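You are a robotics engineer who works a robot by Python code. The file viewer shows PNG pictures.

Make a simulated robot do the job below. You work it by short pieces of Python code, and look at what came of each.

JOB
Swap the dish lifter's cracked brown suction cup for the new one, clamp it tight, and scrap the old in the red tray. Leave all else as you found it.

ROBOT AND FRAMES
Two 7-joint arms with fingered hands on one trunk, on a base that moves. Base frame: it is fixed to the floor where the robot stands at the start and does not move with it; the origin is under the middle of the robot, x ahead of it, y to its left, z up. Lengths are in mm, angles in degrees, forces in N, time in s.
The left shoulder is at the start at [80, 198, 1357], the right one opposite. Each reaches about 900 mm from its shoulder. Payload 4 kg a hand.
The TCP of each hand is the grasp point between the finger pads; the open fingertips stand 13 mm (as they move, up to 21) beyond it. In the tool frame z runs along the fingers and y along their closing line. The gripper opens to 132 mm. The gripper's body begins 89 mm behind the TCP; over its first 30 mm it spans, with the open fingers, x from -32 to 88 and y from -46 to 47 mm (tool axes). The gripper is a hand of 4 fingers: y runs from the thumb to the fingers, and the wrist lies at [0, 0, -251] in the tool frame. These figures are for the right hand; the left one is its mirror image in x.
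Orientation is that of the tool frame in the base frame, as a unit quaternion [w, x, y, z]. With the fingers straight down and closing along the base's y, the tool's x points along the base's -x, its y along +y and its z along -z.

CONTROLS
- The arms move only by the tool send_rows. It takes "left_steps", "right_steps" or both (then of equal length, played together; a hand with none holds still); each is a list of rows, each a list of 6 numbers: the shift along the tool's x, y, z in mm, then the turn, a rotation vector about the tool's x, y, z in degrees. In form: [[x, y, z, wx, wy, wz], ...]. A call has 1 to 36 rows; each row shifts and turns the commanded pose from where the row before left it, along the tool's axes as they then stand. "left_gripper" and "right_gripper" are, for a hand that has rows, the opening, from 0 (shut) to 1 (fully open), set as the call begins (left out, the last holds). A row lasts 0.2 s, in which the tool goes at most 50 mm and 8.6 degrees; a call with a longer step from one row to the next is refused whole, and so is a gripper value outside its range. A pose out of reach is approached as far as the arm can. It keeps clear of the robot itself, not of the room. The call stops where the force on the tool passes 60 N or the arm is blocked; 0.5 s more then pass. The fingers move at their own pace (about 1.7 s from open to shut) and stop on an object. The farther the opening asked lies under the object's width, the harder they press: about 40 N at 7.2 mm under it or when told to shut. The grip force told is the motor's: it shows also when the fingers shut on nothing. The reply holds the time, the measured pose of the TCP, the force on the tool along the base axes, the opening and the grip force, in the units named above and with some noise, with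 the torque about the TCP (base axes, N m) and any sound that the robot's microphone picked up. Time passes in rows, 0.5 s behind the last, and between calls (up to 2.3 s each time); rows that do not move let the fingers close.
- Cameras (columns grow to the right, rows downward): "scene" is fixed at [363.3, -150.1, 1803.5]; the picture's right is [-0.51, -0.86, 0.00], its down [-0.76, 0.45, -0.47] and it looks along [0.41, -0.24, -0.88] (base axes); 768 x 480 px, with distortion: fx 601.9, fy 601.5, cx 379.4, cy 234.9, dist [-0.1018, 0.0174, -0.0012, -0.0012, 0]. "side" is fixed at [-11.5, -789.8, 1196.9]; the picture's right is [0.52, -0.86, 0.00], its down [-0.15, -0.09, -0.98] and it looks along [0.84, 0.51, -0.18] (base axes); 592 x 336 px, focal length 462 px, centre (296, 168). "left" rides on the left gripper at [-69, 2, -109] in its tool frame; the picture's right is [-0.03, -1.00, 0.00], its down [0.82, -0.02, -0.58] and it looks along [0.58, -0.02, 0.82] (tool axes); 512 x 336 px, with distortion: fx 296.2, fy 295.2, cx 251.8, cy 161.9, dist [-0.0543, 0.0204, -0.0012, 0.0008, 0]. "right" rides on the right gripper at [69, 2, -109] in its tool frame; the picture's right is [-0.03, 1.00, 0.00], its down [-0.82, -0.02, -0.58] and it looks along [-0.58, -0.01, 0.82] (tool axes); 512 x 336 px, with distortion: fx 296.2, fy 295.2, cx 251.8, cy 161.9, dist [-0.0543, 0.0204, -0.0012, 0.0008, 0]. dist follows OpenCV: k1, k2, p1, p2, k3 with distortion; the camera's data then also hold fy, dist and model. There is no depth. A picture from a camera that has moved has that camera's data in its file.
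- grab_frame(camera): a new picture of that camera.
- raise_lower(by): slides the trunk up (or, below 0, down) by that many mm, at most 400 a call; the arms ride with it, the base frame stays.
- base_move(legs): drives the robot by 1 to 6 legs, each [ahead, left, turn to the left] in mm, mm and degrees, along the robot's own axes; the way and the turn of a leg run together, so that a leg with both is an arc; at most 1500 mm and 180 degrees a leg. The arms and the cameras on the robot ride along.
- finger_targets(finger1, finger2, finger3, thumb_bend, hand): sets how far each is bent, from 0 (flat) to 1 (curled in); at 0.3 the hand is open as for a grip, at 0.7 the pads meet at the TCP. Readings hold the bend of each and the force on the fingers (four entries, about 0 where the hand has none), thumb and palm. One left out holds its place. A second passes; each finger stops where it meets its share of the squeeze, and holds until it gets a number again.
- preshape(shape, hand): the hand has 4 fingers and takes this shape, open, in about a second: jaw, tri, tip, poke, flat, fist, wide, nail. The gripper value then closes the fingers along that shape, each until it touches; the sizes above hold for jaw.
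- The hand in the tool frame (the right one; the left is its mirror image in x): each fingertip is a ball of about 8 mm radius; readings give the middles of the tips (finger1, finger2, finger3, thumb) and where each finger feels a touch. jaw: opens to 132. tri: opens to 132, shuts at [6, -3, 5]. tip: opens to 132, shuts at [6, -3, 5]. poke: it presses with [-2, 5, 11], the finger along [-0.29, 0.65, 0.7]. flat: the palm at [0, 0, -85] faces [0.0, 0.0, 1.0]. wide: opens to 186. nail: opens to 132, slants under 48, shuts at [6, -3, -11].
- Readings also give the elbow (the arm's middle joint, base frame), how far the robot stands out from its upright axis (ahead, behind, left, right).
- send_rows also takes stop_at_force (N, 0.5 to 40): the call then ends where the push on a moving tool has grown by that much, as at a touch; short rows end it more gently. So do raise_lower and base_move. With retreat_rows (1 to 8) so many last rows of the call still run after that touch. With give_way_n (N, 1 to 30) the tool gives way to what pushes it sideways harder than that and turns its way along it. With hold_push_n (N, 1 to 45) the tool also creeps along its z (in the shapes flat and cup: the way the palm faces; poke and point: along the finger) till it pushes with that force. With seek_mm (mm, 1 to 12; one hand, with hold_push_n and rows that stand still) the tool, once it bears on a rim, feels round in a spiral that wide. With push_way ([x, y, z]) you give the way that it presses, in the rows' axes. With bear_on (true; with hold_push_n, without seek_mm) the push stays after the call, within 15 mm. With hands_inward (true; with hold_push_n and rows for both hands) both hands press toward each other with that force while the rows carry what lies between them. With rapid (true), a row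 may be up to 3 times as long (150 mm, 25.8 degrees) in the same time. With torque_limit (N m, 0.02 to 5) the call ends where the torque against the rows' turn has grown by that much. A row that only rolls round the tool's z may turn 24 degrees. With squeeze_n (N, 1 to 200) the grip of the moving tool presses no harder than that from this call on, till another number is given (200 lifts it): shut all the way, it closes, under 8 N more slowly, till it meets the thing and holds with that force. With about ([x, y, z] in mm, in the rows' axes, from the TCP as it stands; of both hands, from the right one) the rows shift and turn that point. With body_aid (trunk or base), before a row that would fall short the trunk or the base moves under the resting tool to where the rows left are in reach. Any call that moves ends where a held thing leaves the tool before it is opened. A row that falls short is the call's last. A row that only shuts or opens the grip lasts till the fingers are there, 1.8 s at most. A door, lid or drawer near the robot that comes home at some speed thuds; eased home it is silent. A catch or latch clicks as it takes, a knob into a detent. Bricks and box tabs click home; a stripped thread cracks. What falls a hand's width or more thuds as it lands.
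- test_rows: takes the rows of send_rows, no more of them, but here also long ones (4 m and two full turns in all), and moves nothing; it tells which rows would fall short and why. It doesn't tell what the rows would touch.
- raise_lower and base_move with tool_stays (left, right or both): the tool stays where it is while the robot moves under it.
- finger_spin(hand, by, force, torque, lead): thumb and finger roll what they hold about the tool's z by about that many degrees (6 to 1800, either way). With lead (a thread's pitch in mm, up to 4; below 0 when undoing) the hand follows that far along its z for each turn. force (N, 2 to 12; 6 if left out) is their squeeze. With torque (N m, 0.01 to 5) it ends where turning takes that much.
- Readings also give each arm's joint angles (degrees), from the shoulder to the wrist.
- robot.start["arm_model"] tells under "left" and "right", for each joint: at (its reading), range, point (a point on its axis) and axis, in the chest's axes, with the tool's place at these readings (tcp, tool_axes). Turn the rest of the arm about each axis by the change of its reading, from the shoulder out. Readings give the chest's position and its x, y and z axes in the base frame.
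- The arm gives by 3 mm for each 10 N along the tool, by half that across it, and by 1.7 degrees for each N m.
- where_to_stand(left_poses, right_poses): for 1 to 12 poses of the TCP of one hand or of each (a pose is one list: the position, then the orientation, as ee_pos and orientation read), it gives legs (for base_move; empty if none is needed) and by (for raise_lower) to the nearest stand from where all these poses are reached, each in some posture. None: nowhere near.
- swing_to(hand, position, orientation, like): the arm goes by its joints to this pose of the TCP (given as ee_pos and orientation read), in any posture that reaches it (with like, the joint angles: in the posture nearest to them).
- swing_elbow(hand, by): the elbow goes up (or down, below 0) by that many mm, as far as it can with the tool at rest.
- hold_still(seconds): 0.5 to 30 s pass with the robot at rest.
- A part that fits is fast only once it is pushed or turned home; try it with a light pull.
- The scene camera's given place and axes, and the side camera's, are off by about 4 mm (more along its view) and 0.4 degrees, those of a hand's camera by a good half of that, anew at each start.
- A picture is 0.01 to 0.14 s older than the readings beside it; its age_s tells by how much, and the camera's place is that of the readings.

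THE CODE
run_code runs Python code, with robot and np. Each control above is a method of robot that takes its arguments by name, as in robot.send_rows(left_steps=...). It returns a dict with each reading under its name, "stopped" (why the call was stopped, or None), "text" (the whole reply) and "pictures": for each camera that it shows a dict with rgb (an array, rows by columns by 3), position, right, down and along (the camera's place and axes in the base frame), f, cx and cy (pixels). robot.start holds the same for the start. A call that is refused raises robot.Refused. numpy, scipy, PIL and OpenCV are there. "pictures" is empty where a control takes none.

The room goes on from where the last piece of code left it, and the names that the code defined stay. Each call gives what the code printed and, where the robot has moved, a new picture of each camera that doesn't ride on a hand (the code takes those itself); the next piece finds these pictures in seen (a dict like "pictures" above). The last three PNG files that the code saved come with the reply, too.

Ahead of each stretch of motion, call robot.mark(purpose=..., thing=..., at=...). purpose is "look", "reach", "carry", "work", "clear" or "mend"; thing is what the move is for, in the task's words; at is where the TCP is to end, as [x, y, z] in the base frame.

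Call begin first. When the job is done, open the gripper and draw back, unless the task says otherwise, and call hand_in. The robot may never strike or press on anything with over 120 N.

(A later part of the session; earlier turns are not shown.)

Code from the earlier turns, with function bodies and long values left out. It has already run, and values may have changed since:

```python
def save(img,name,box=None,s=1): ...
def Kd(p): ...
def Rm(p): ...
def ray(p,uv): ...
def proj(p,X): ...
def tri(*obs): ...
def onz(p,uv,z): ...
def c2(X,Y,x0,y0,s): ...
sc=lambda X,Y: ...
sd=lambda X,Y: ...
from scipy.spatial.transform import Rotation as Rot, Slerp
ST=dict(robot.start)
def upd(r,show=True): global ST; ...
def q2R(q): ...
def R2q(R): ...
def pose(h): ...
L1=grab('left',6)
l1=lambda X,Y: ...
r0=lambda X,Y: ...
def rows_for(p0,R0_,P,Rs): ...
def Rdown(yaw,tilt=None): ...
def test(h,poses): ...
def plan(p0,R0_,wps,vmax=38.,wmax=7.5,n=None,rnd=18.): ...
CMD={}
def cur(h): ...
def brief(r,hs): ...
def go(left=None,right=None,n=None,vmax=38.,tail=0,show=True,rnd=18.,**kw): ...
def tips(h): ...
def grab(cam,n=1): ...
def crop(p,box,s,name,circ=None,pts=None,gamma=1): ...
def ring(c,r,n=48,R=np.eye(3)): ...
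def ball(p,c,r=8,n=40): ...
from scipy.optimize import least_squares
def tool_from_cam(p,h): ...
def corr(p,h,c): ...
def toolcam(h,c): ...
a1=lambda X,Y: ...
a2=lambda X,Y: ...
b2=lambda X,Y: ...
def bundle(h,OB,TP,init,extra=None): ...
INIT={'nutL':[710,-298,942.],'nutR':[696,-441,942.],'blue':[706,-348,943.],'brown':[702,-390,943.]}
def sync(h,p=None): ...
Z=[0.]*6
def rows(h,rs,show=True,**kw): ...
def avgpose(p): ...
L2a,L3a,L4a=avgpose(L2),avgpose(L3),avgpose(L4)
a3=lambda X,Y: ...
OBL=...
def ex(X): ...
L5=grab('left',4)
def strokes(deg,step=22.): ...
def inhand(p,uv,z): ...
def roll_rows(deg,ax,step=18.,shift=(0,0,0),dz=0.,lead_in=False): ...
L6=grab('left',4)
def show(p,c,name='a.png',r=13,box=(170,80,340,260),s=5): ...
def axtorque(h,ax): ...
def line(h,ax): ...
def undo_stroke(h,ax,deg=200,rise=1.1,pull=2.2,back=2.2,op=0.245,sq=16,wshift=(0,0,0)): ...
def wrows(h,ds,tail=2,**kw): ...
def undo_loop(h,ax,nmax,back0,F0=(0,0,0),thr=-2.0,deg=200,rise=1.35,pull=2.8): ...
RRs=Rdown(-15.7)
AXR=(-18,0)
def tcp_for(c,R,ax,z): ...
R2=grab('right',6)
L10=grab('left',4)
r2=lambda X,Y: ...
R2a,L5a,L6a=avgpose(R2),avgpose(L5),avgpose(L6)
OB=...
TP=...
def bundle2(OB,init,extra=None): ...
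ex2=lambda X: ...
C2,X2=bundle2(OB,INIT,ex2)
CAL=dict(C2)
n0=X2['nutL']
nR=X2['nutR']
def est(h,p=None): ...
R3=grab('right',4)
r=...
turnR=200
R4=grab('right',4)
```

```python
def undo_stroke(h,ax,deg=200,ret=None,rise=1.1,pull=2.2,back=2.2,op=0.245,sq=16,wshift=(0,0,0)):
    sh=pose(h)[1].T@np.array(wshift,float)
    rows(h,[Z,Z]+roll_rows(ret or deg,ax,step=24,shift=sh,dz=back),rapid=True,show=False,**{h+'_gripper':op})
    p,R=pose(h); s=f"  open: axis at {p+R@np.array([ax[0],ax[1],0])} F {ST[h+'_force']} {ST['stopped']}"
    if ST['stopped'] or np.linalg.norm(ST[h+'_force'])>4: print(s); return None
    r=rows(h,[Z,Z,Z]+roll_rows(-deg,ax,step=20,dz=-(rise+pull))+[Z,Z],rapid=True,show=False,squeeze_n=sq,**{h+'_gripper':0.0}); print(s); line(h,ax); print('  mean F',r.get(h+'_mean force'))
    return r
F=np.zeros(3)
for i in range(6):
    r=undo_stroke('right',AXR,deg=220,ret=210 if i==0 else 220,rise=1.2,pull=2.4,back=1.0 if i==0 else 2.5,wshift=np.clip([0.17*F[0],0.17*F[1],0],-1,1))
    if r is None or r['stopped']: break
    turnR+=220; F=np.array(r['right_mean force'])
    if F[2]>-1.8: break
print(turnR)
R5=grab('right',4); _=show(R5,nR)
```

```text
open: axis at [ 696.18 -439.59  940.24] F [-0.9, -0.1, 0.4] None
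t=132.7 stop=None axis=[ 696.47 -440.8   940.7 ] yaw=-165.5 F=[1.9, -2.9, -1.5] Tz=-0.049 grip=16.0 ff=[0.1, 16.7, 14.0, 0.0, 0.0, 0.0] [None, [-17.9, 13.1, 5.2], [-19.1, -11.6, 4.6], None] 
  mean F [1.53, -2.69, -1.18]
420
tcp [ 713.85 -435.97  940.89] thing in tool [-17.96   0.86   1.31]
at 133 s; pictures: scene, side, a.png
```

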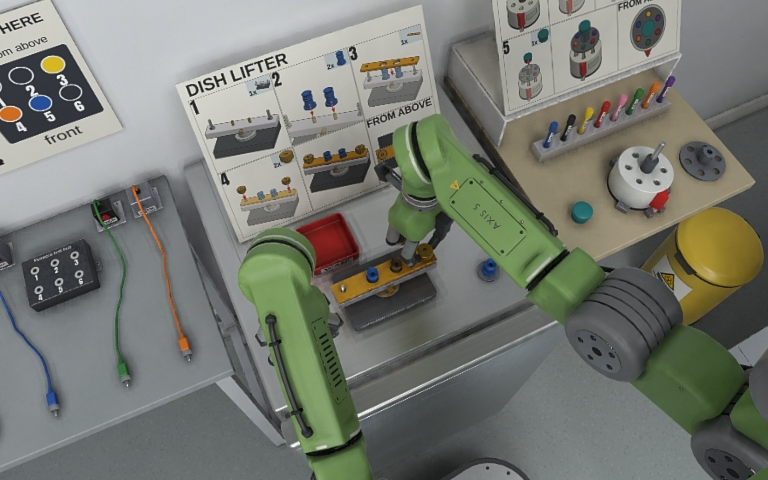

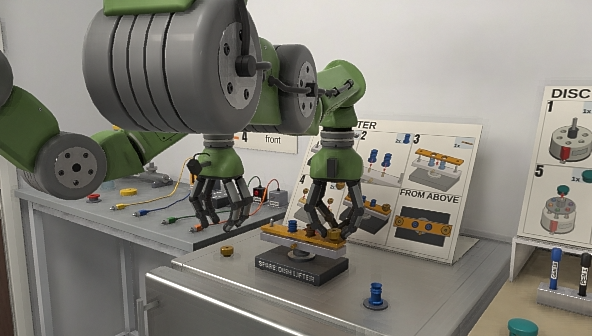

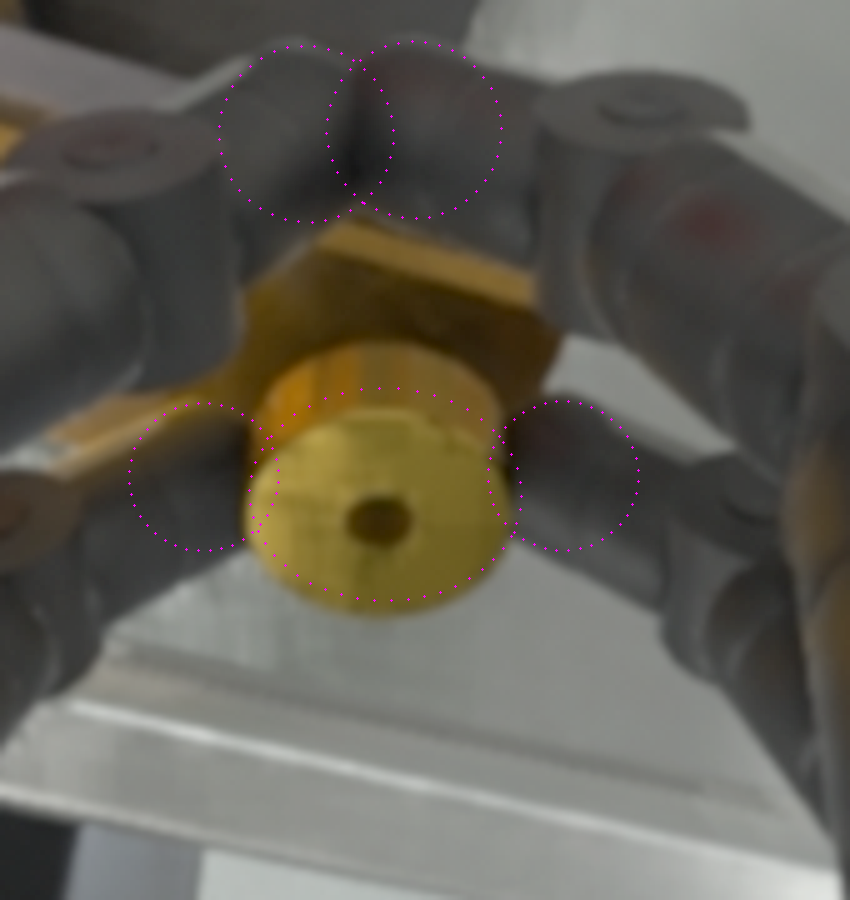

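```python
for i in range(5):
    r=undo_stroke('right',AXR,deg=220,rise=1.2,pull=3.2,back=2.8 if i==0 else 3.2,wshift=np.clip([0.17*F[0],0.17*F[1],0],-1,1))
    if r is None or r['stopped']: break
    turnR+=220; F=np.array(r['right_mean force'])
    if F[2]>-1.3: break
print(turnR)
R5=grab('right',4); _=show(R5,nR)
```

```text
open: axis at [ 696.58 -440.79  938.56] F [-0.7, 0.4, 0.4] None
t=144.7 stop=None axis=[ 697.65 -441.43  940.83] yaw=-165.7 F=[-1.4, -1.2, -7.3] Tz=-0.015 grip=15.9 ff=[0.0, 13.6, 12.9, 0.1, 0.1, 0.0] [None, [-17.9, 12.0, 5.3], [-19.2, -12.6, 4.9], None] 
  mean F [-1.18, -0.67, -7.18]
  open: axis at [ 697.09 -441.16  942.36] F [-0.2, 0.4, -0.2] None
t=154.0 stop=None axis=[ 695.85 -442.73  943.82] yaw=-165.8 F=[0.0, 0.6, -6.5] Tz=-0.030 grip=15.7 ff=[0.1, 12.8, 13.6, 0.0, 0.1, 0.0] [None, [-17.8, 12.6, 5.3], [-18.4, -12.6, 4.3], None] 
  mean F [-0.61, 0.63, -7.45]
  open: axis at [ 695.8  -441.36  943.32] F [-0.8, 0.4, -0.4] None
t=167.2 stop=None axis=[ 695.86 -443.07  943.54] yaw=-165.6 F=[0.0, 3.7, -7.1] Tz=0.005 grip=16.1 ff=[0.0, 11.3, 15.2, 0.0, 0.0, 0.0] [None, [-17.8, 11.9, 3.9], [-18.2, -12.5, 4.5], None] 
  mean F [-0.53, 3.38, -7.2]
  open: axis at [ 697.36 -442.23  944.62] F [0.6, -0.7, 0.0] None
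t=180.5 stop=None axis=[ 695.38 -442.03  946.53] yaw=-165.4 F=[1.5, 2.9, -7.4] Tz=-0.016 grip=15.8 ff=[0.0, 11.8, 15.1, 0.0, 0.1, 0.0] [None, [-18.8, 11.2, 5.2], [-17.9, -12.9, 5.4], None] 
  mean F [0.78, 3.65, -7.04]
  open: axis at [ 697.08 -441.59  944.63] F [-0.5, 0.2, 0.4] None
t=193.8 stop=None axis=[ 697.18 -443.03  950.86] yaw=-165.4 F=[-0.7, 0.9, -1.4] Tz=-0.011 grip=16.6 ff=[0.0, 13.8, 14.6, 0.0, 0.0, 0.0] [None, [-19.4, 11.9, 4.5], [-18.0, -13.1, 4.6], None] 
  mean F [0.12, 0.89, -0.75]
1520
tcp [ 714.73 -437.77  950.68] thing in tool [-18.37  -1.07  11.09]
at 194 s; pictures: scene, side, a.png
```

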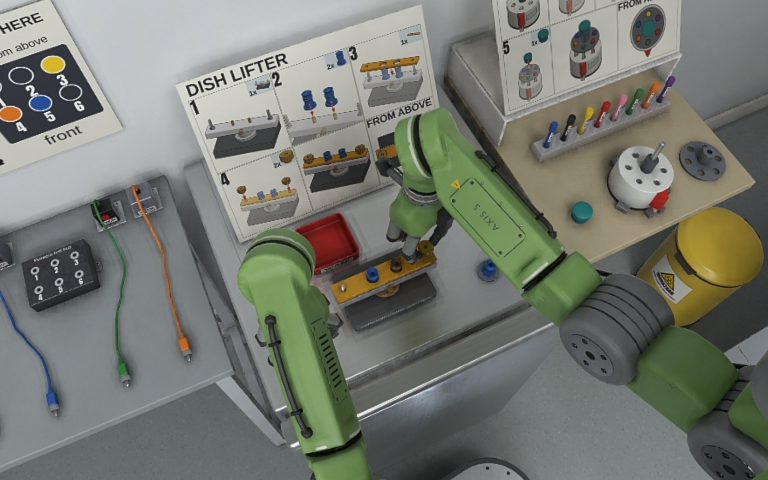

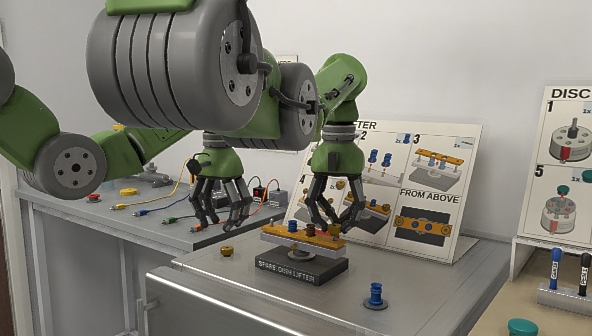

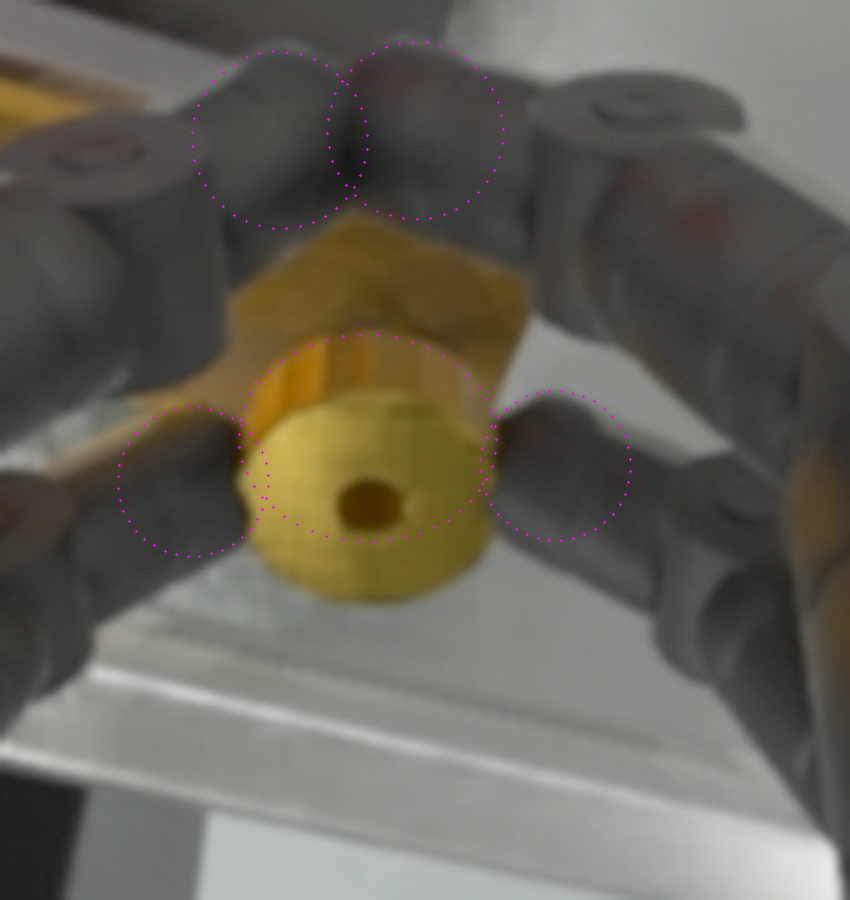

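```python
Rfree=R5; pR,RR=est('right',R5); pR_free=pR.copy()
RRe=Rdown(194.3); spotR=np.array([740.,-548,0])
mid=(n0+nR)/2; uvec=(n0-nR)/np.linalg.norm(n0-nR); yawP=np.degrees(np.arctan2(uvec[1],uvec[0])); print(mid,yawP); RW=Rdown(yawP)
def dry(left=None,right=None,vmax=38.,rnd=18.):
    W={h:w for h,w in (('left',left),('right',right)) if w is not None}
    n=max(len(plan(*cur(h),w,vmax=vmax)[0]) for h,w in W.items())
    t=robot.test_rows(**{h+'_steps':rows_for(*cur(h),*plan(*cur(h),w,n=n,vmax=vmax,rnd=rnd)) for h,w in W.items()})['text']; print(n,t); return 'every row' in t
robot.mark(purpose='carry',thing='right thumb nut, to the machine top',at=list(tcp_for(spotR,RRe,AXR,868)))
r=wrows('right',[(0,0,3),(0,0,6),(0,0,9)],tail=0,show=False); line('right',AXR); CMD['right']=(pR+[0,0,18],RR)
CMD['left']=est('left',L10)
WL=[([685,-235,985],Rdown(150)),([mid[0],mid[1],972],RW)]
WR=[(tcp_for((715,-490,0),RRe,AXR,975),RRe),(tcp_for(spotR,RRe,AXR,950),RRe),(tcp_for(spotR,RRe,AXR,880),RRe)]
if dry(WL,WR,rnd=30):
    r=go(left=WL,right=WR,left_gripper=0.36,rnd=30,show=False); line('left',(0,0)); line('right',AXR)
    r=wrows('right',[(0,0,-4)]*5,tail=0,stop_at_force=2.5,show=False); line('right',AXR)
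    Rset=grab('right',2); pRset=est('right',Rset)[0]; print(pRset)
L11=grab('left',6); save(L11['rgb'],'a.png',None,2.4); save(grab('right',2)['rgb'],'b.png',None,1.5)
```

```text
[ 703.74 -369.75  939.57] 84.37871814687459
t=195.5 stop=None axis=[ 695.27 -442.4   967.66] yaw=-165.5 F=[0.0, -0.1, -0.4] Tz=-0.012 grip=16.5 ff=[0.0, 14.2, 14.2, 0.0, 0.1, 0.1] [None, [-18.8, 12.1, 4.7], [-17.7, -13.5, 4.6], None] 
16 every row is in reach
left fingertips at the last pose, as now bent (base frame): [[680.0, -350.0, 968.0], [675.0, -386.0, 968.0], [728.0, -391.0, 968.0], [731.0, -355.0, 968.0]]
right fingertips at the last pose, as now bent (base frame): [[775.0, -543.0, 875.0], [743.0, -564.0, 874.0], [734.0, -530.0, 874.0], [772.0, -533.0, 876.0]]
t=200.1 stop=None axis=[ 702.5 -372.1  973.4] yaw=84.6 F=[-0.8, -0.6, 0.7] Tz=-0.030 grip=0.1 ff=[0.0, 0.0, 0.0, 0.0, 0.0, 0.1]  
t=200.1 stop=None axis=[ 738.52 -548.99  877.9 ] yaw=-166.2 F=[0.1, -0.1, -1.0] Tz=0.008 grip=16.0 ff=[0.0, 14.0, 14.0, 0.1, 0.0, 0.1] [None, [-19.2, 11.3, 5.2], [-17.7, -13.1, 4.7], None] 
t=201.7 stop=stopped in row 5 (right hand): the force on the tool changed by as much as was asked; the commanded pose now lies on the row's line, as far along as the tool got axis=[ 739.02 -547.69  867.73] yaw=-166.2 F=[0.0, 0.6, 1.5] Tz=0.000 grip=16.1 ff=[0.1, 15.1, 15.2, 0.0, 0.0, 0.0] [None, [-19.0, 11.6, 4.6], [-17.0, -13.2, 3.6], None] 
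[ 756.29 -543.21  867.3 ]
at 203 s; pictures: scene, side, a.png, b.png
```

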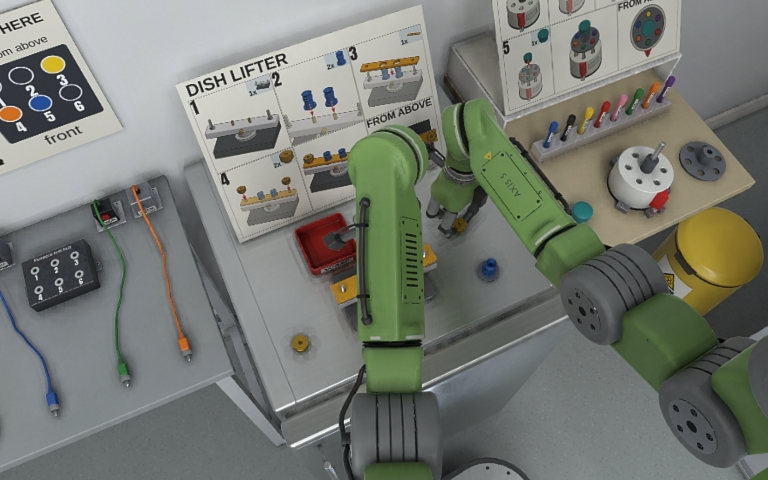

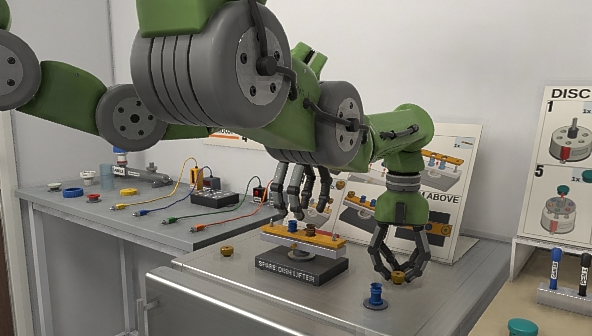

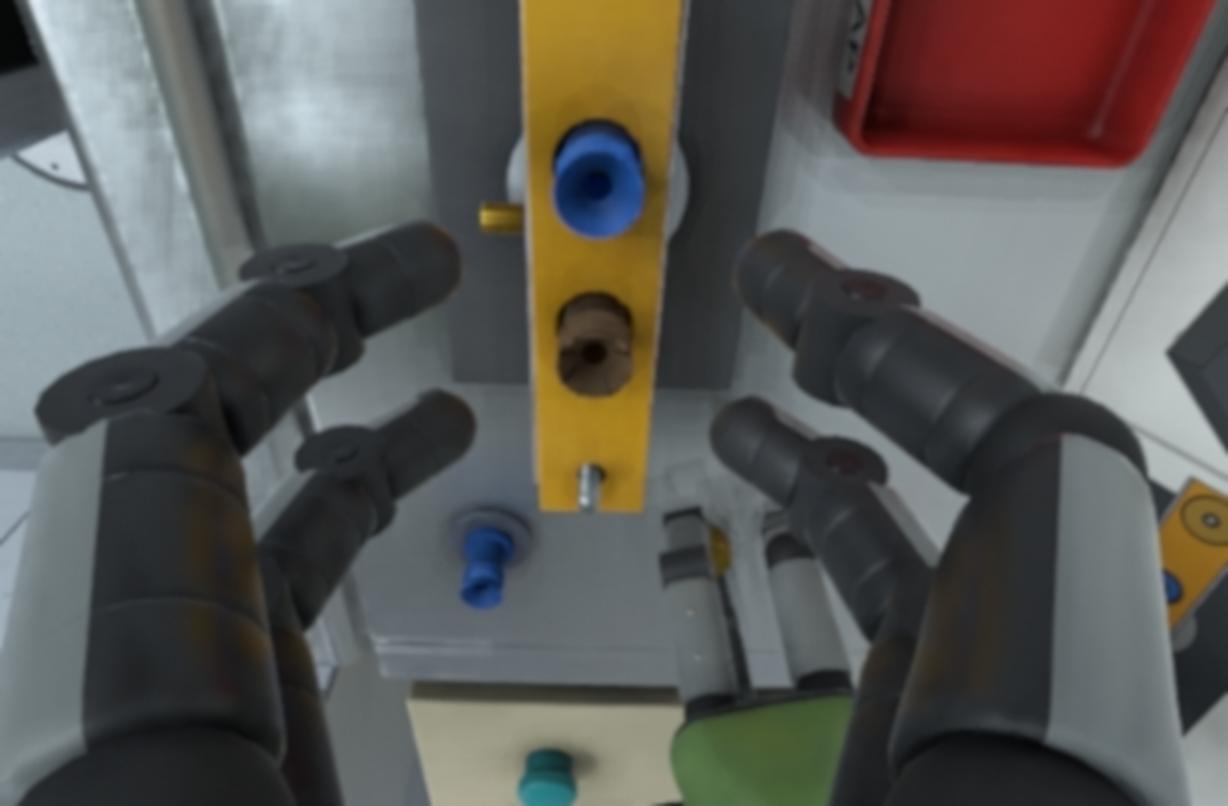

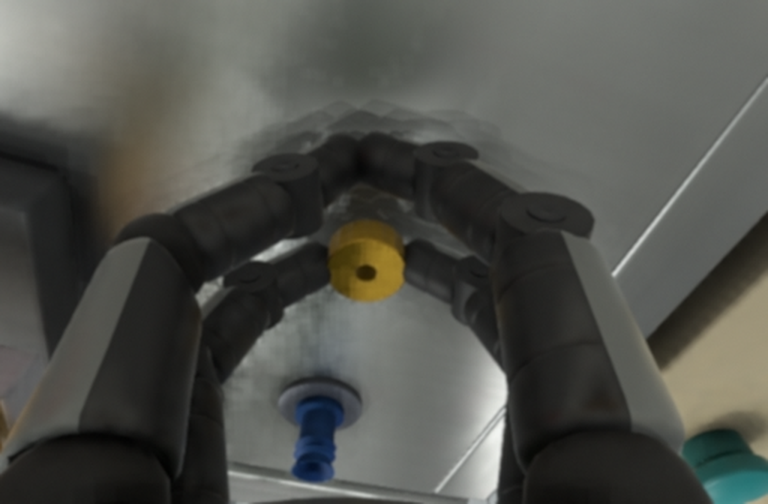

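```python
nvec=np.array([uvec[1],-uvec[0],0.]); uvec=np.array([uvec[0],uvec[1],0.])
def W_(a,b,z): return np.array([mid[0],mid[1],0])+a*uvec+b*nvec+[0,0,z]
def cc(p): return corr(avgpose(p),p['hand'],CAL[p['hand']])
k5=lambda X,Y:c2(X,Y,170,80,5); k4=lambda X,Y:c2(X,Y,170,80,4); kf=lambda X,Y:c2(X,Y,0,0,2.4)
CO=[(L6,'p',1,1,'t',k5(217,343)),(L6,'p',1,1,'b',k5(222,314)),(L6,'m',1,1,'t',k5(222,277)),(L6,'m',1,1,'b',k5(236,210)),
    (R3,'p',-1,-1,'t',k5(206,318)),(R3,'p',-1,-1,'b',k5(212,287)),(R3,'m',-1,-1,'t',k5(212,252)),(R3,'m',-1,-1,'b',k5(228,180)),
    (L5,'p',1,-1,'t',k4(198,245)),(L5,'p',1,1,'t',k4(447,250)),(L5,'p',1,-1,'b',k4(202,214)),(L5,'p',1,1,'b',k4(447,220)),
    (L5,'m',1,-1,'t',k4(189,200)),(L5,'m',1,1,'t',k4(459,208)),(L5,'m',1,-1,'b',k4(198,145)),(L5,'m',1,1,'b',k4(450,152)),
    (L11,'p',-1,-1,'t',kf(541,511)),(L11,'p',-1,1,'t',kf(643,512)),(R2,'p',-1,-1,'t',r2(405,312)),(R2,'p',-1,-1,'b',r2(412,288)),(R2,'p',1,1,'t',c2(1102,428,370,50,8)),
    (L1,'p',1,1,'t',a1(70,175)),(L1,'p',-1,1,'t',a1(1303,305))]
CC={id(o[0]):(cc(o[0]) if 'tcp' in o[0] else corr(o[0],'left',CAL['left'])) for o in CO}
def f(x):
    r=[]
    for p,k,su,sn,tb,uv in CO:
        y=x[:4] if k=='p' else x[4:8]
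        r+=list(proj(CC[id(p)],W_(su*y[0]+x[8]*(k=='p'),sn*y[1]+x[9]*(k=='p'),y[2] if tb=='t' else y[3]))[0]-uv)
    return np.array(r)
s=least_squares(f,[88,16,920,914,88,17,910,895,0,0]); print(s.x,np.std(s.fun)); G=s.x
q=cc(L11)
box=lambda y,z:np.vstack([[W_(a,sb*y[1],z) for a in np.linspace(-y[0],y[0],60)] for sb in(-1,1)])
_=crop(L11,(180,30,320,270),4.5,'a.png',[proj(q,box(G[:4],G[2])),proj(q,ring(X2['blue'],9)),proj(q,ring(X2['brown'],9)),proj(q,ring(X2['new'],9)),proj(q,ring([nR[0],nR[1],936.3],3))])
print(est('left',L11))
```

```text
[ 87.46  15.21 922.47 915.92  87.46  17.32 912.26 896.4   -0.21  -0.04] 0.8918691522696749
(array([ 702.96, -372.15,  973.23]), array([[-0.1, -1. ,  0. ],
       [-1. ,  0.1,  0. ],
       [-0. , -0. , -1. ]]))
at 203 s; pictures: a.png
```

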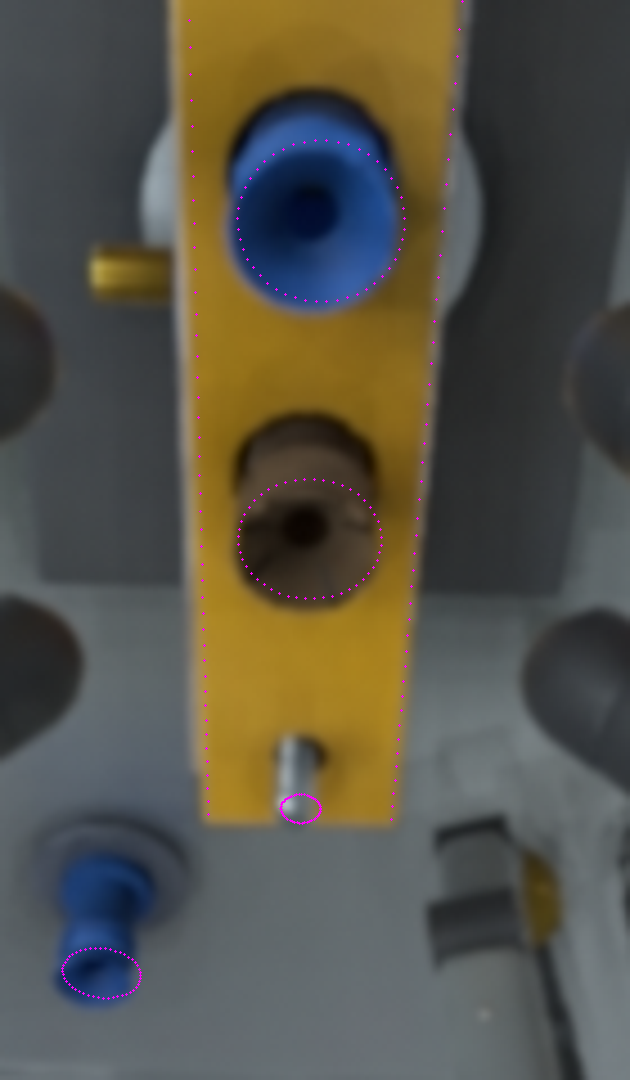

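```python
CMD['left']=est('left',L11); CMD['right']=est('right',Rset)
robot.mark(purpose='reach',thing='orange clamp plate',at=[mid[0],mid[1],924])
P,Rs=plan(*CMD['left'],[([mid[0],mid[1],950],RW),([mid[0],mid[1],923.3],RW)],n=7,rnd=8)
lr=rows_for(*CMD['left'],P,Rs)
rr=[Z,Z,[0,0,-6,0,0,0],[0,0,-20,0,0,0],[0,0,-24,0,0,0],[0,0,-20,0,0,0],[0,0,-8,0,0,0]]
r=upd(robot.send_rows(left_steps=lr,right_steps=[list(map(float,x)) for x in rr],left_gripper=0.32,right_gripper=0.28),False)
line('left',(0,0)); line('right',AXR)
L12=grab('left',6); R6=grab('right',4); q=cc(L12); P_,R_=est('left',L12); print(P_,R_.T@(W_(0,0,919.2)-P_),np.degrees(Rot.from_matrix(R_@RW.T).as_rotvec()))
_=crop(L12,(150,30,350,270),4.5,'a.png',[proj(q,box(G[:4],G[2])),proj(q,ring(X2['blue'],9)),proj(q,ring(X2['brown'],9))]+[ball(toolcam('left',CAL['left']),t,7.3) for t in L12['tips']])
D9=grab('side',4); _=crop(D9,(235,190,415,320),7,'b.png')
save(R6['rgb'],'c.png',None,2)
```

```text
t=204.9 stop=None axis=[ 703.5 -369.6  922.7] yaw=84.6 F=[0.3, -0.4, -0.1] Tz=0.000 grip=0.0 ff=[0.0, 0.0, 0.0, 0.1, 0.1, 0.0]  
t=204.9 stop=None axis=[ 739.22 -548.59  945.4 ] yaw=-166.2 F=[1.0, 0.3, 0.2] Tz=-0.019 grip=0.1 ff=[0.0, 0.2, 0.0, 0.0, 0.0, 0.0]  
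[ 703.74 -369.88  922.99] [-0.14  0.01  3.79] [-0.05  0.09  0.12]
at 205 s; pictures: scene, side, a.png, b.png, c.png
```

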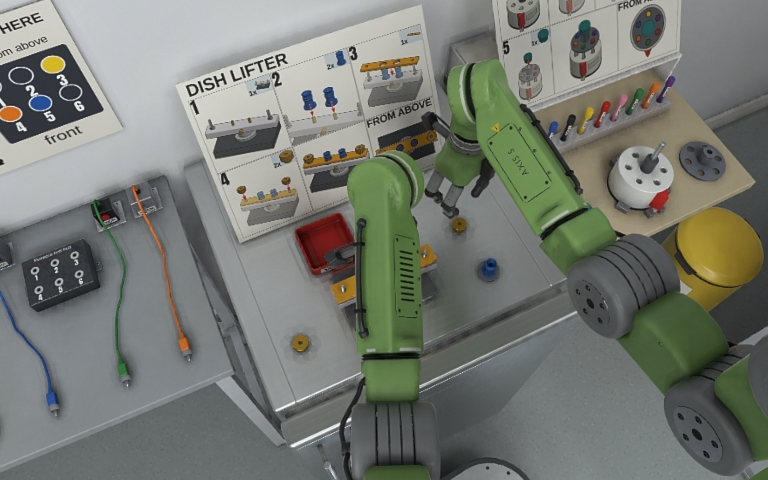

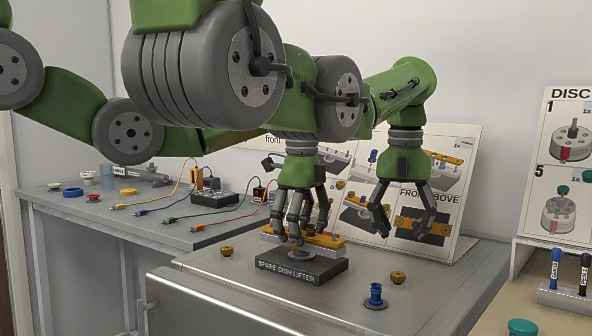

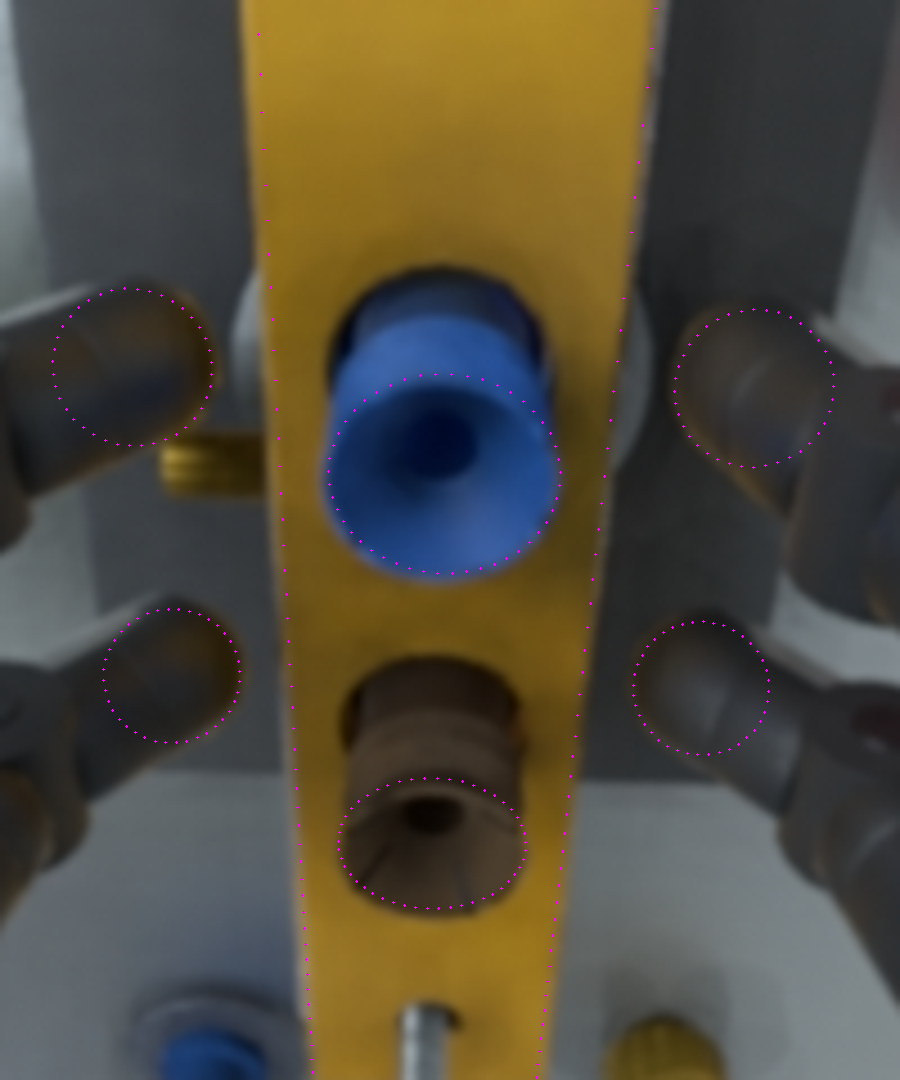

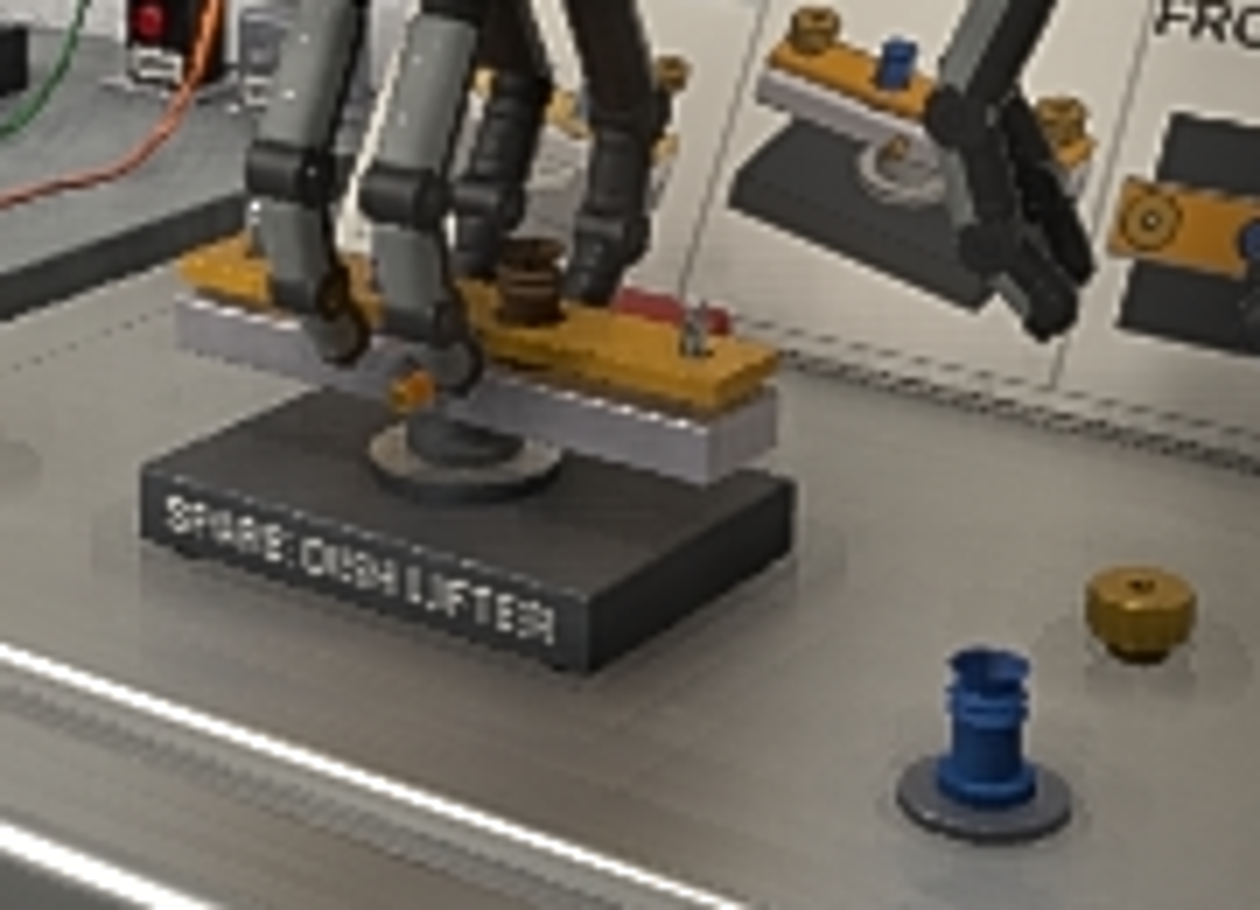

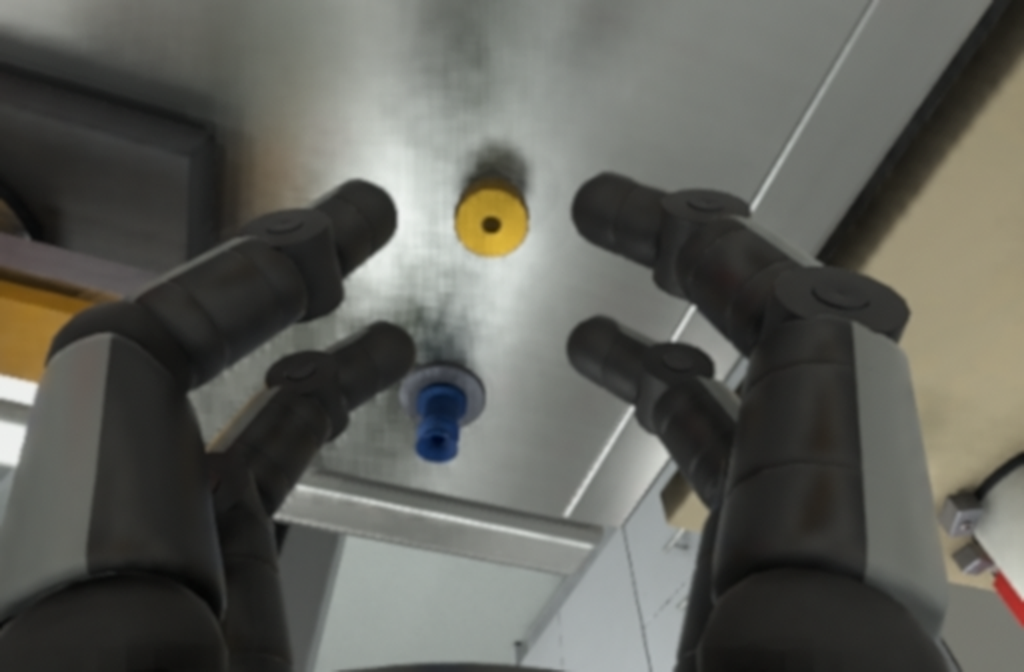

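```python
r=rows('left',[[0,0,-1.0,0,0,0],Z,Z,Z,Z],left_gripper=0.0,squeeze_n=20)
L13=grab('left',6); P13,R13=est('left',L13); print(P13,np.degrees(Rot.from_matrix(R13@RW.T).as_rotvec()))
_=crop(L13,(150,30,350,270),4.5,'a.png')
```

```text
t 206.3 stopped: None
   left_ee_pos: [704.2, -369.7, 925.3]
   left_orientation: [0.001, -0.673, 0.739, 0.001]
   left_force: [-0.9, 0.0, -0.4]
   left_mean force: [-0.11, -0.09, 0.14]
   left_wrist_torque: [-0.02, 0.0, -0.03]
   left_gripper_width: 28.2
   left_finger_force: 19.9
   left_bend: [0.62, 0.62, 0.63, 0.62]
   left_finger forces: [17.5, 18.8, 17.6, 0.0, 18.9, 0.1]
   left_fingertips: [[-18.9, 21.2, 4.4], [18.8, 20.7, 4.3], [18.0, -20.8, 4.7], [-18.0, -20.2, 3.6]]
   left_touch: [[-17.7, 15.3, 4.1], [17.8, 15.9, 5.5], [18.2, -15.8, 4.7], [-17.7, -16.7, 4.0]]
   left_joint angles: [-29.0, 13.9, 34.9, 56.5, 130.9, 133.0, -25.4]
   left joints allow a turn about the tool's z of: [150.0, -200.0]
[ 703.96 -369.78  924.96] [ 0.06 -0.07  0.15]
at 206 s; pictures: scene, side, a.png
```

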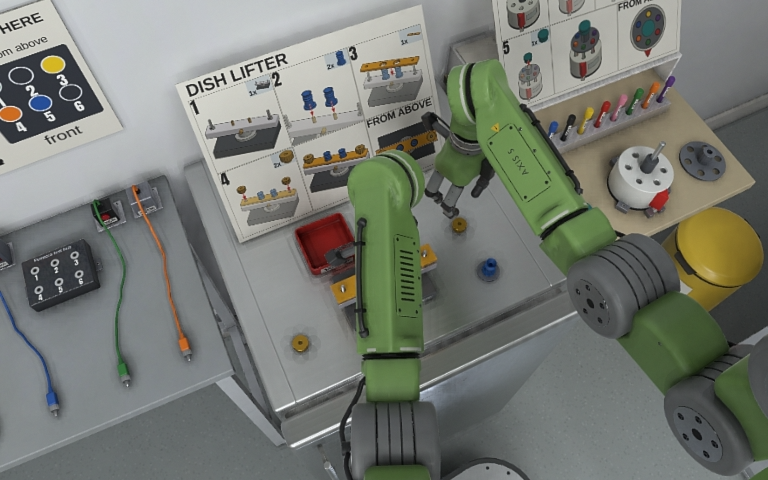

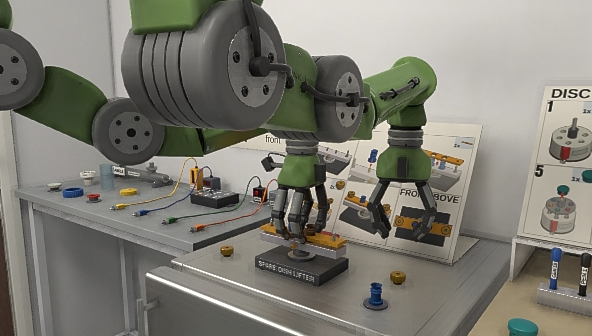

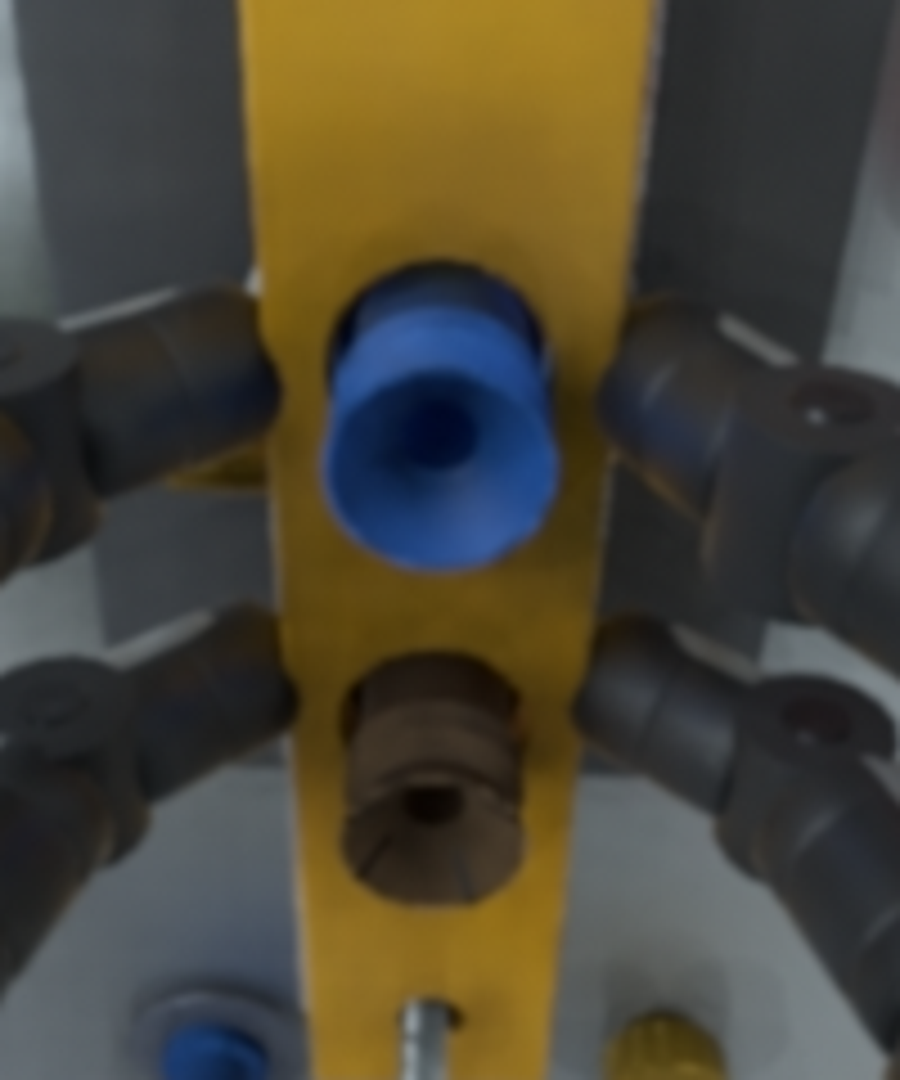

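```python
robot.mark(purpose='carry',thing='orange clamp plate, off the studs',at=[660,-130,965])
r=wrows('left',[(0,0,4)]*8,tail=0,stop_at_force=8)
L14=grab('left',6); P14,R14=est('left',L14); print(P14,np.degrees(Rot.from_matrix(R14@RW.T).as_rotvec()))
_=crop(L14,(150,0,350,270),4,'a.png')
D9=grab('side',4); _=crop(D9,(235,180,415,320),7,'b.png')
```

```text
t 208.4 stopped: None
   left_ee_pos: [703.5, -367.9, 955.6]
   left_orientation: [0.002, -0.674, 0.739, 0.001]
   left_force: [0.3, -0.3, 0.5]
   left_wrist_torque: [-0.01, 0.02, -0.03]
   left_gripper_width: 28.2
   left_finger_force: 20.0
   left_bend: [0.62, 0.62, 0.63, 0.62]
   left_finger forces: [18.1, 18.8, 18.1, 0.0, 18.8, 0.0]
   left_fingertips: [[-18.9, 21.2, 4.4], [18.8, 20.7, 4.3], [18.0, -20.8, 4.7], [-18.0, -20.2, 3.6]]
   left_touch: [[-17.7, 16.6, 4.0], [17.6, 15.7, 4.5], [17.2, -16.7, 4.4], [-18.2, -15.6, 4.0]]
   left_joint angles: [-28.9, 13.1, 40.1, 55.7, 126.2, 139.6, -30.1]
   left joints allow a turn about the tool's z of: [150.0, -210.0]
[ 704.08 -368.96  954.68] [ 0.03 -0.09  0.23]
at 208 s; pictures: scene, side, a.png, b.png
```

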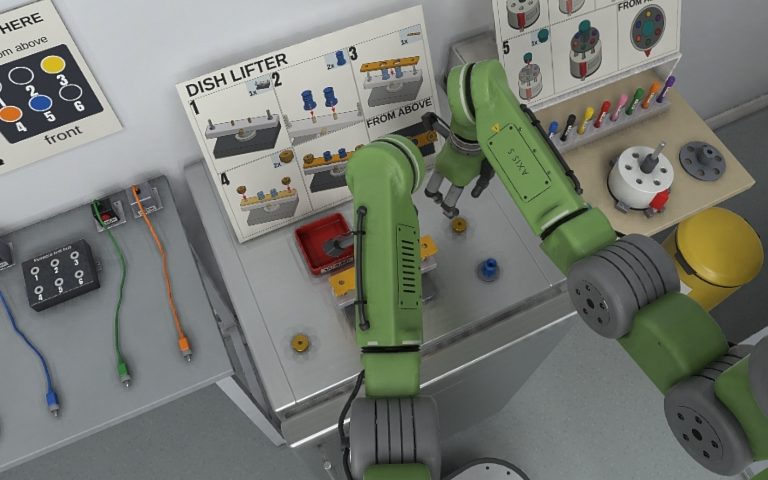

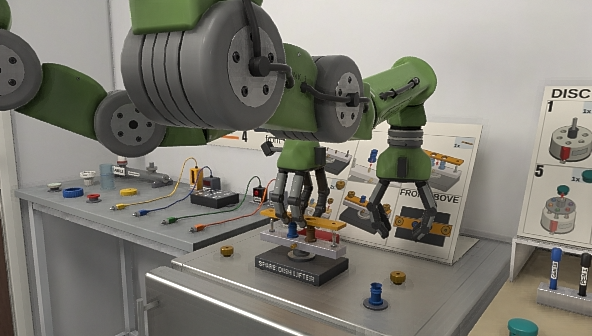

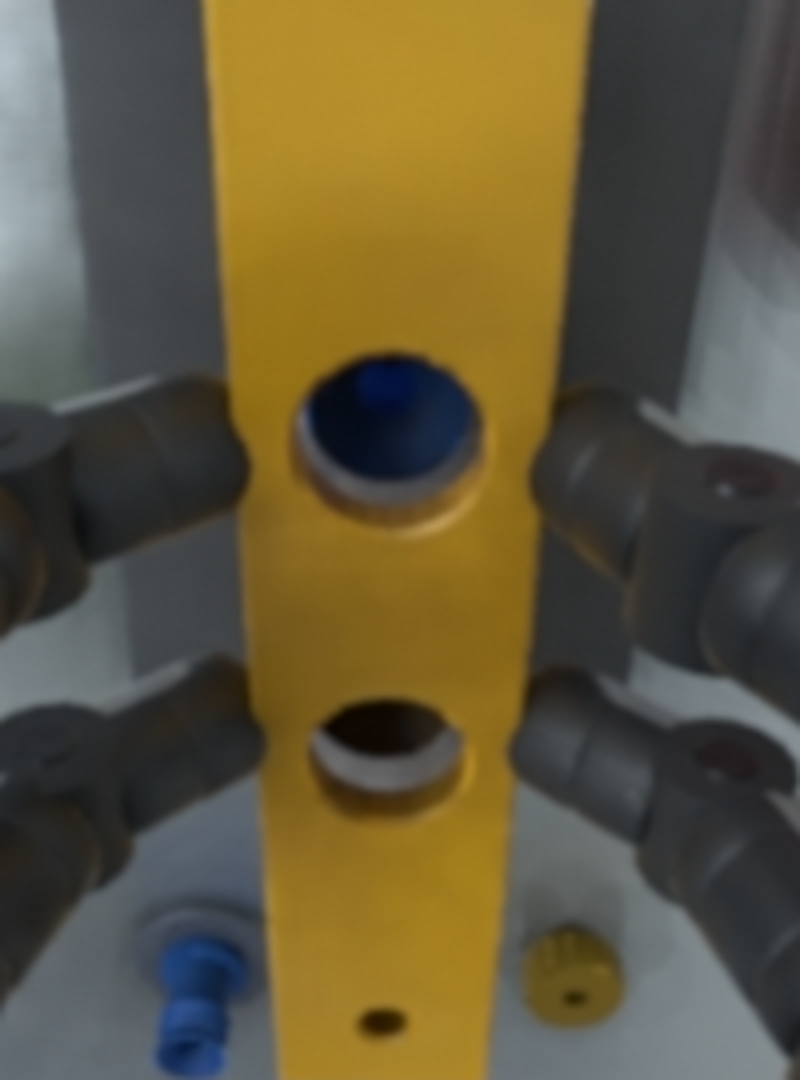

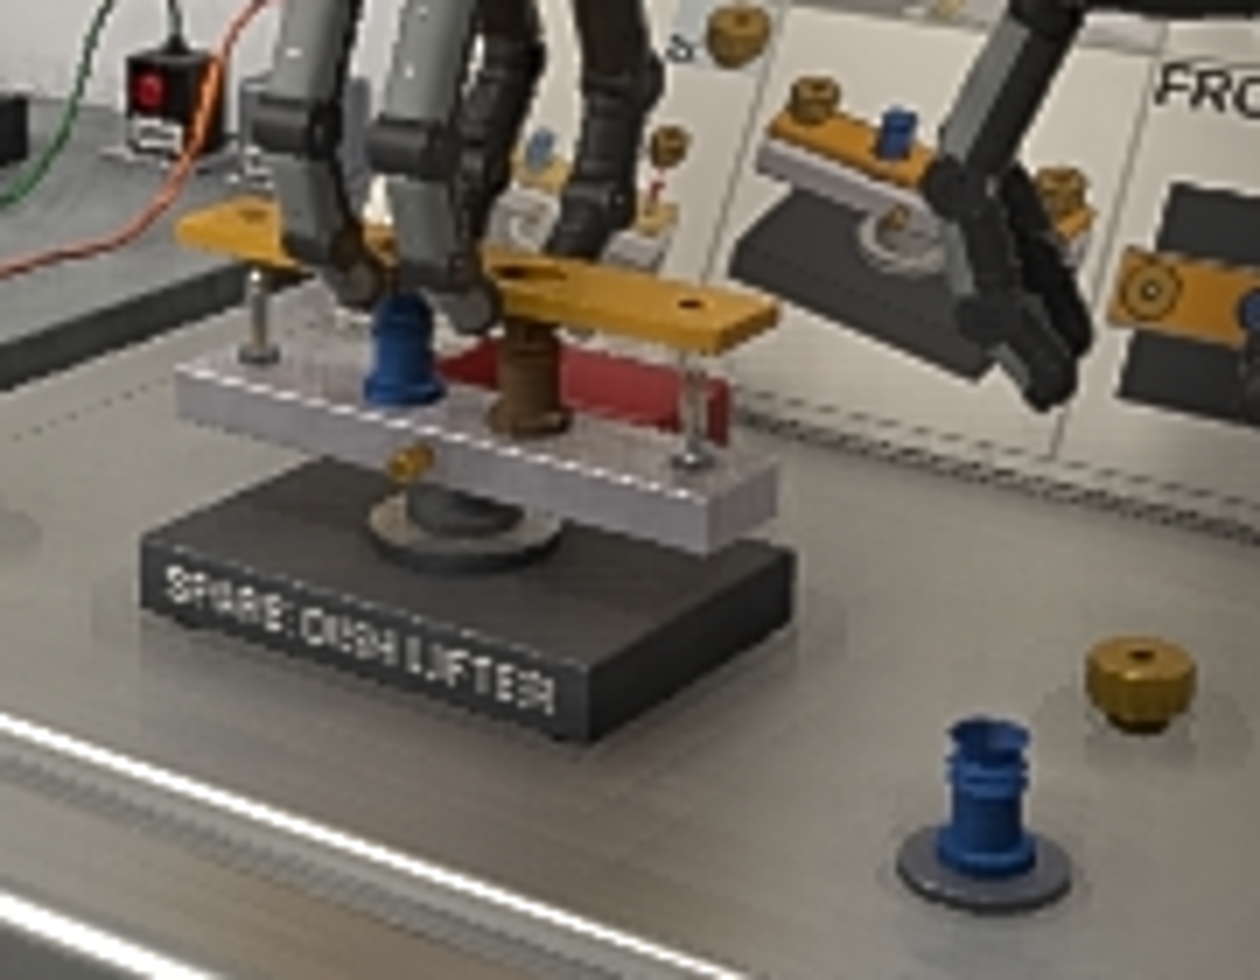

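```python
CMD['left']=(P14,R14); CMD['right']=est('right',R6)
cb=X2['brown'].copy()
WL=[(P14+[0,0,20],R14),([715,-120,975],R14)]
WR=[(tcp_for((725,-510,0),Rdown(160),AXR,985),Rdown(160)),(tcp_for(cb,RW,AXR,975),RW)]
robot.mark(purpose='reach',thing='cracked brown suction cup',at=list(tcp_for(cb,RW,AXR,935)))
if dry(WL,WR,rnd=20):
    r=go(left=WL,right=WR,right_gripper=0.22,rnd=20,show=False); line('left',(0,0)); line('right',AXR)
R7=grab('right',6); q=cc(R7)
_=crop(R7,(150,40,350,300),4,'a.png',[proj(q,ring(cb,9)),proj(q,ring(X2['blue'],9)),proj(q,ring([cb[0],cb[1],916.2],12))])
D9=grab('side',4); _=crop(D9,(235,180,415,320),7,'b.png')
```

```text
17 every row is in reach
left fingertips at the last pose, as now bent (base frame): [[696.0, -101.0, 972.0], [693.0, -136.0, 971.0], [734.0, -140.0, 971.0], [737.0, -105.0, 972.0]]
right fingertips at the last pose, as now bent (base frame): [[672.0, -423.0, 970.0], [675.0, -387.0, 970.0], [727.0, -392.0, 970.0], [723.0, -428.0, 970.0]]
t=212.9 stop=None axis=[ 714.3 -121.   976.5] yaw=84.6 F=[0.1, 0.3, 0.3] Tz=-0.010 grip=20.3 ff=[18.0, 18.7, 17.9, 0.0, 18.8, 0.1] [[-18.0, 16.3, 3.9], [17.8, 16.3, 5.0], [17.1, -15.9, 4.3], [-18.4, -15.5, 4.0]] 
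t=212.9 stop=None axis=[ 701.83 -390.79  974.22] yaw=84.2 F=[0.5, 0.0, -0.8] Tz=-0.031 grip=0.1 ff=[0.0, 0.0, 0.0, 0.1, 0.0, 0.1]
at 213 s; pictures: scene, side, a.png, b.png
```

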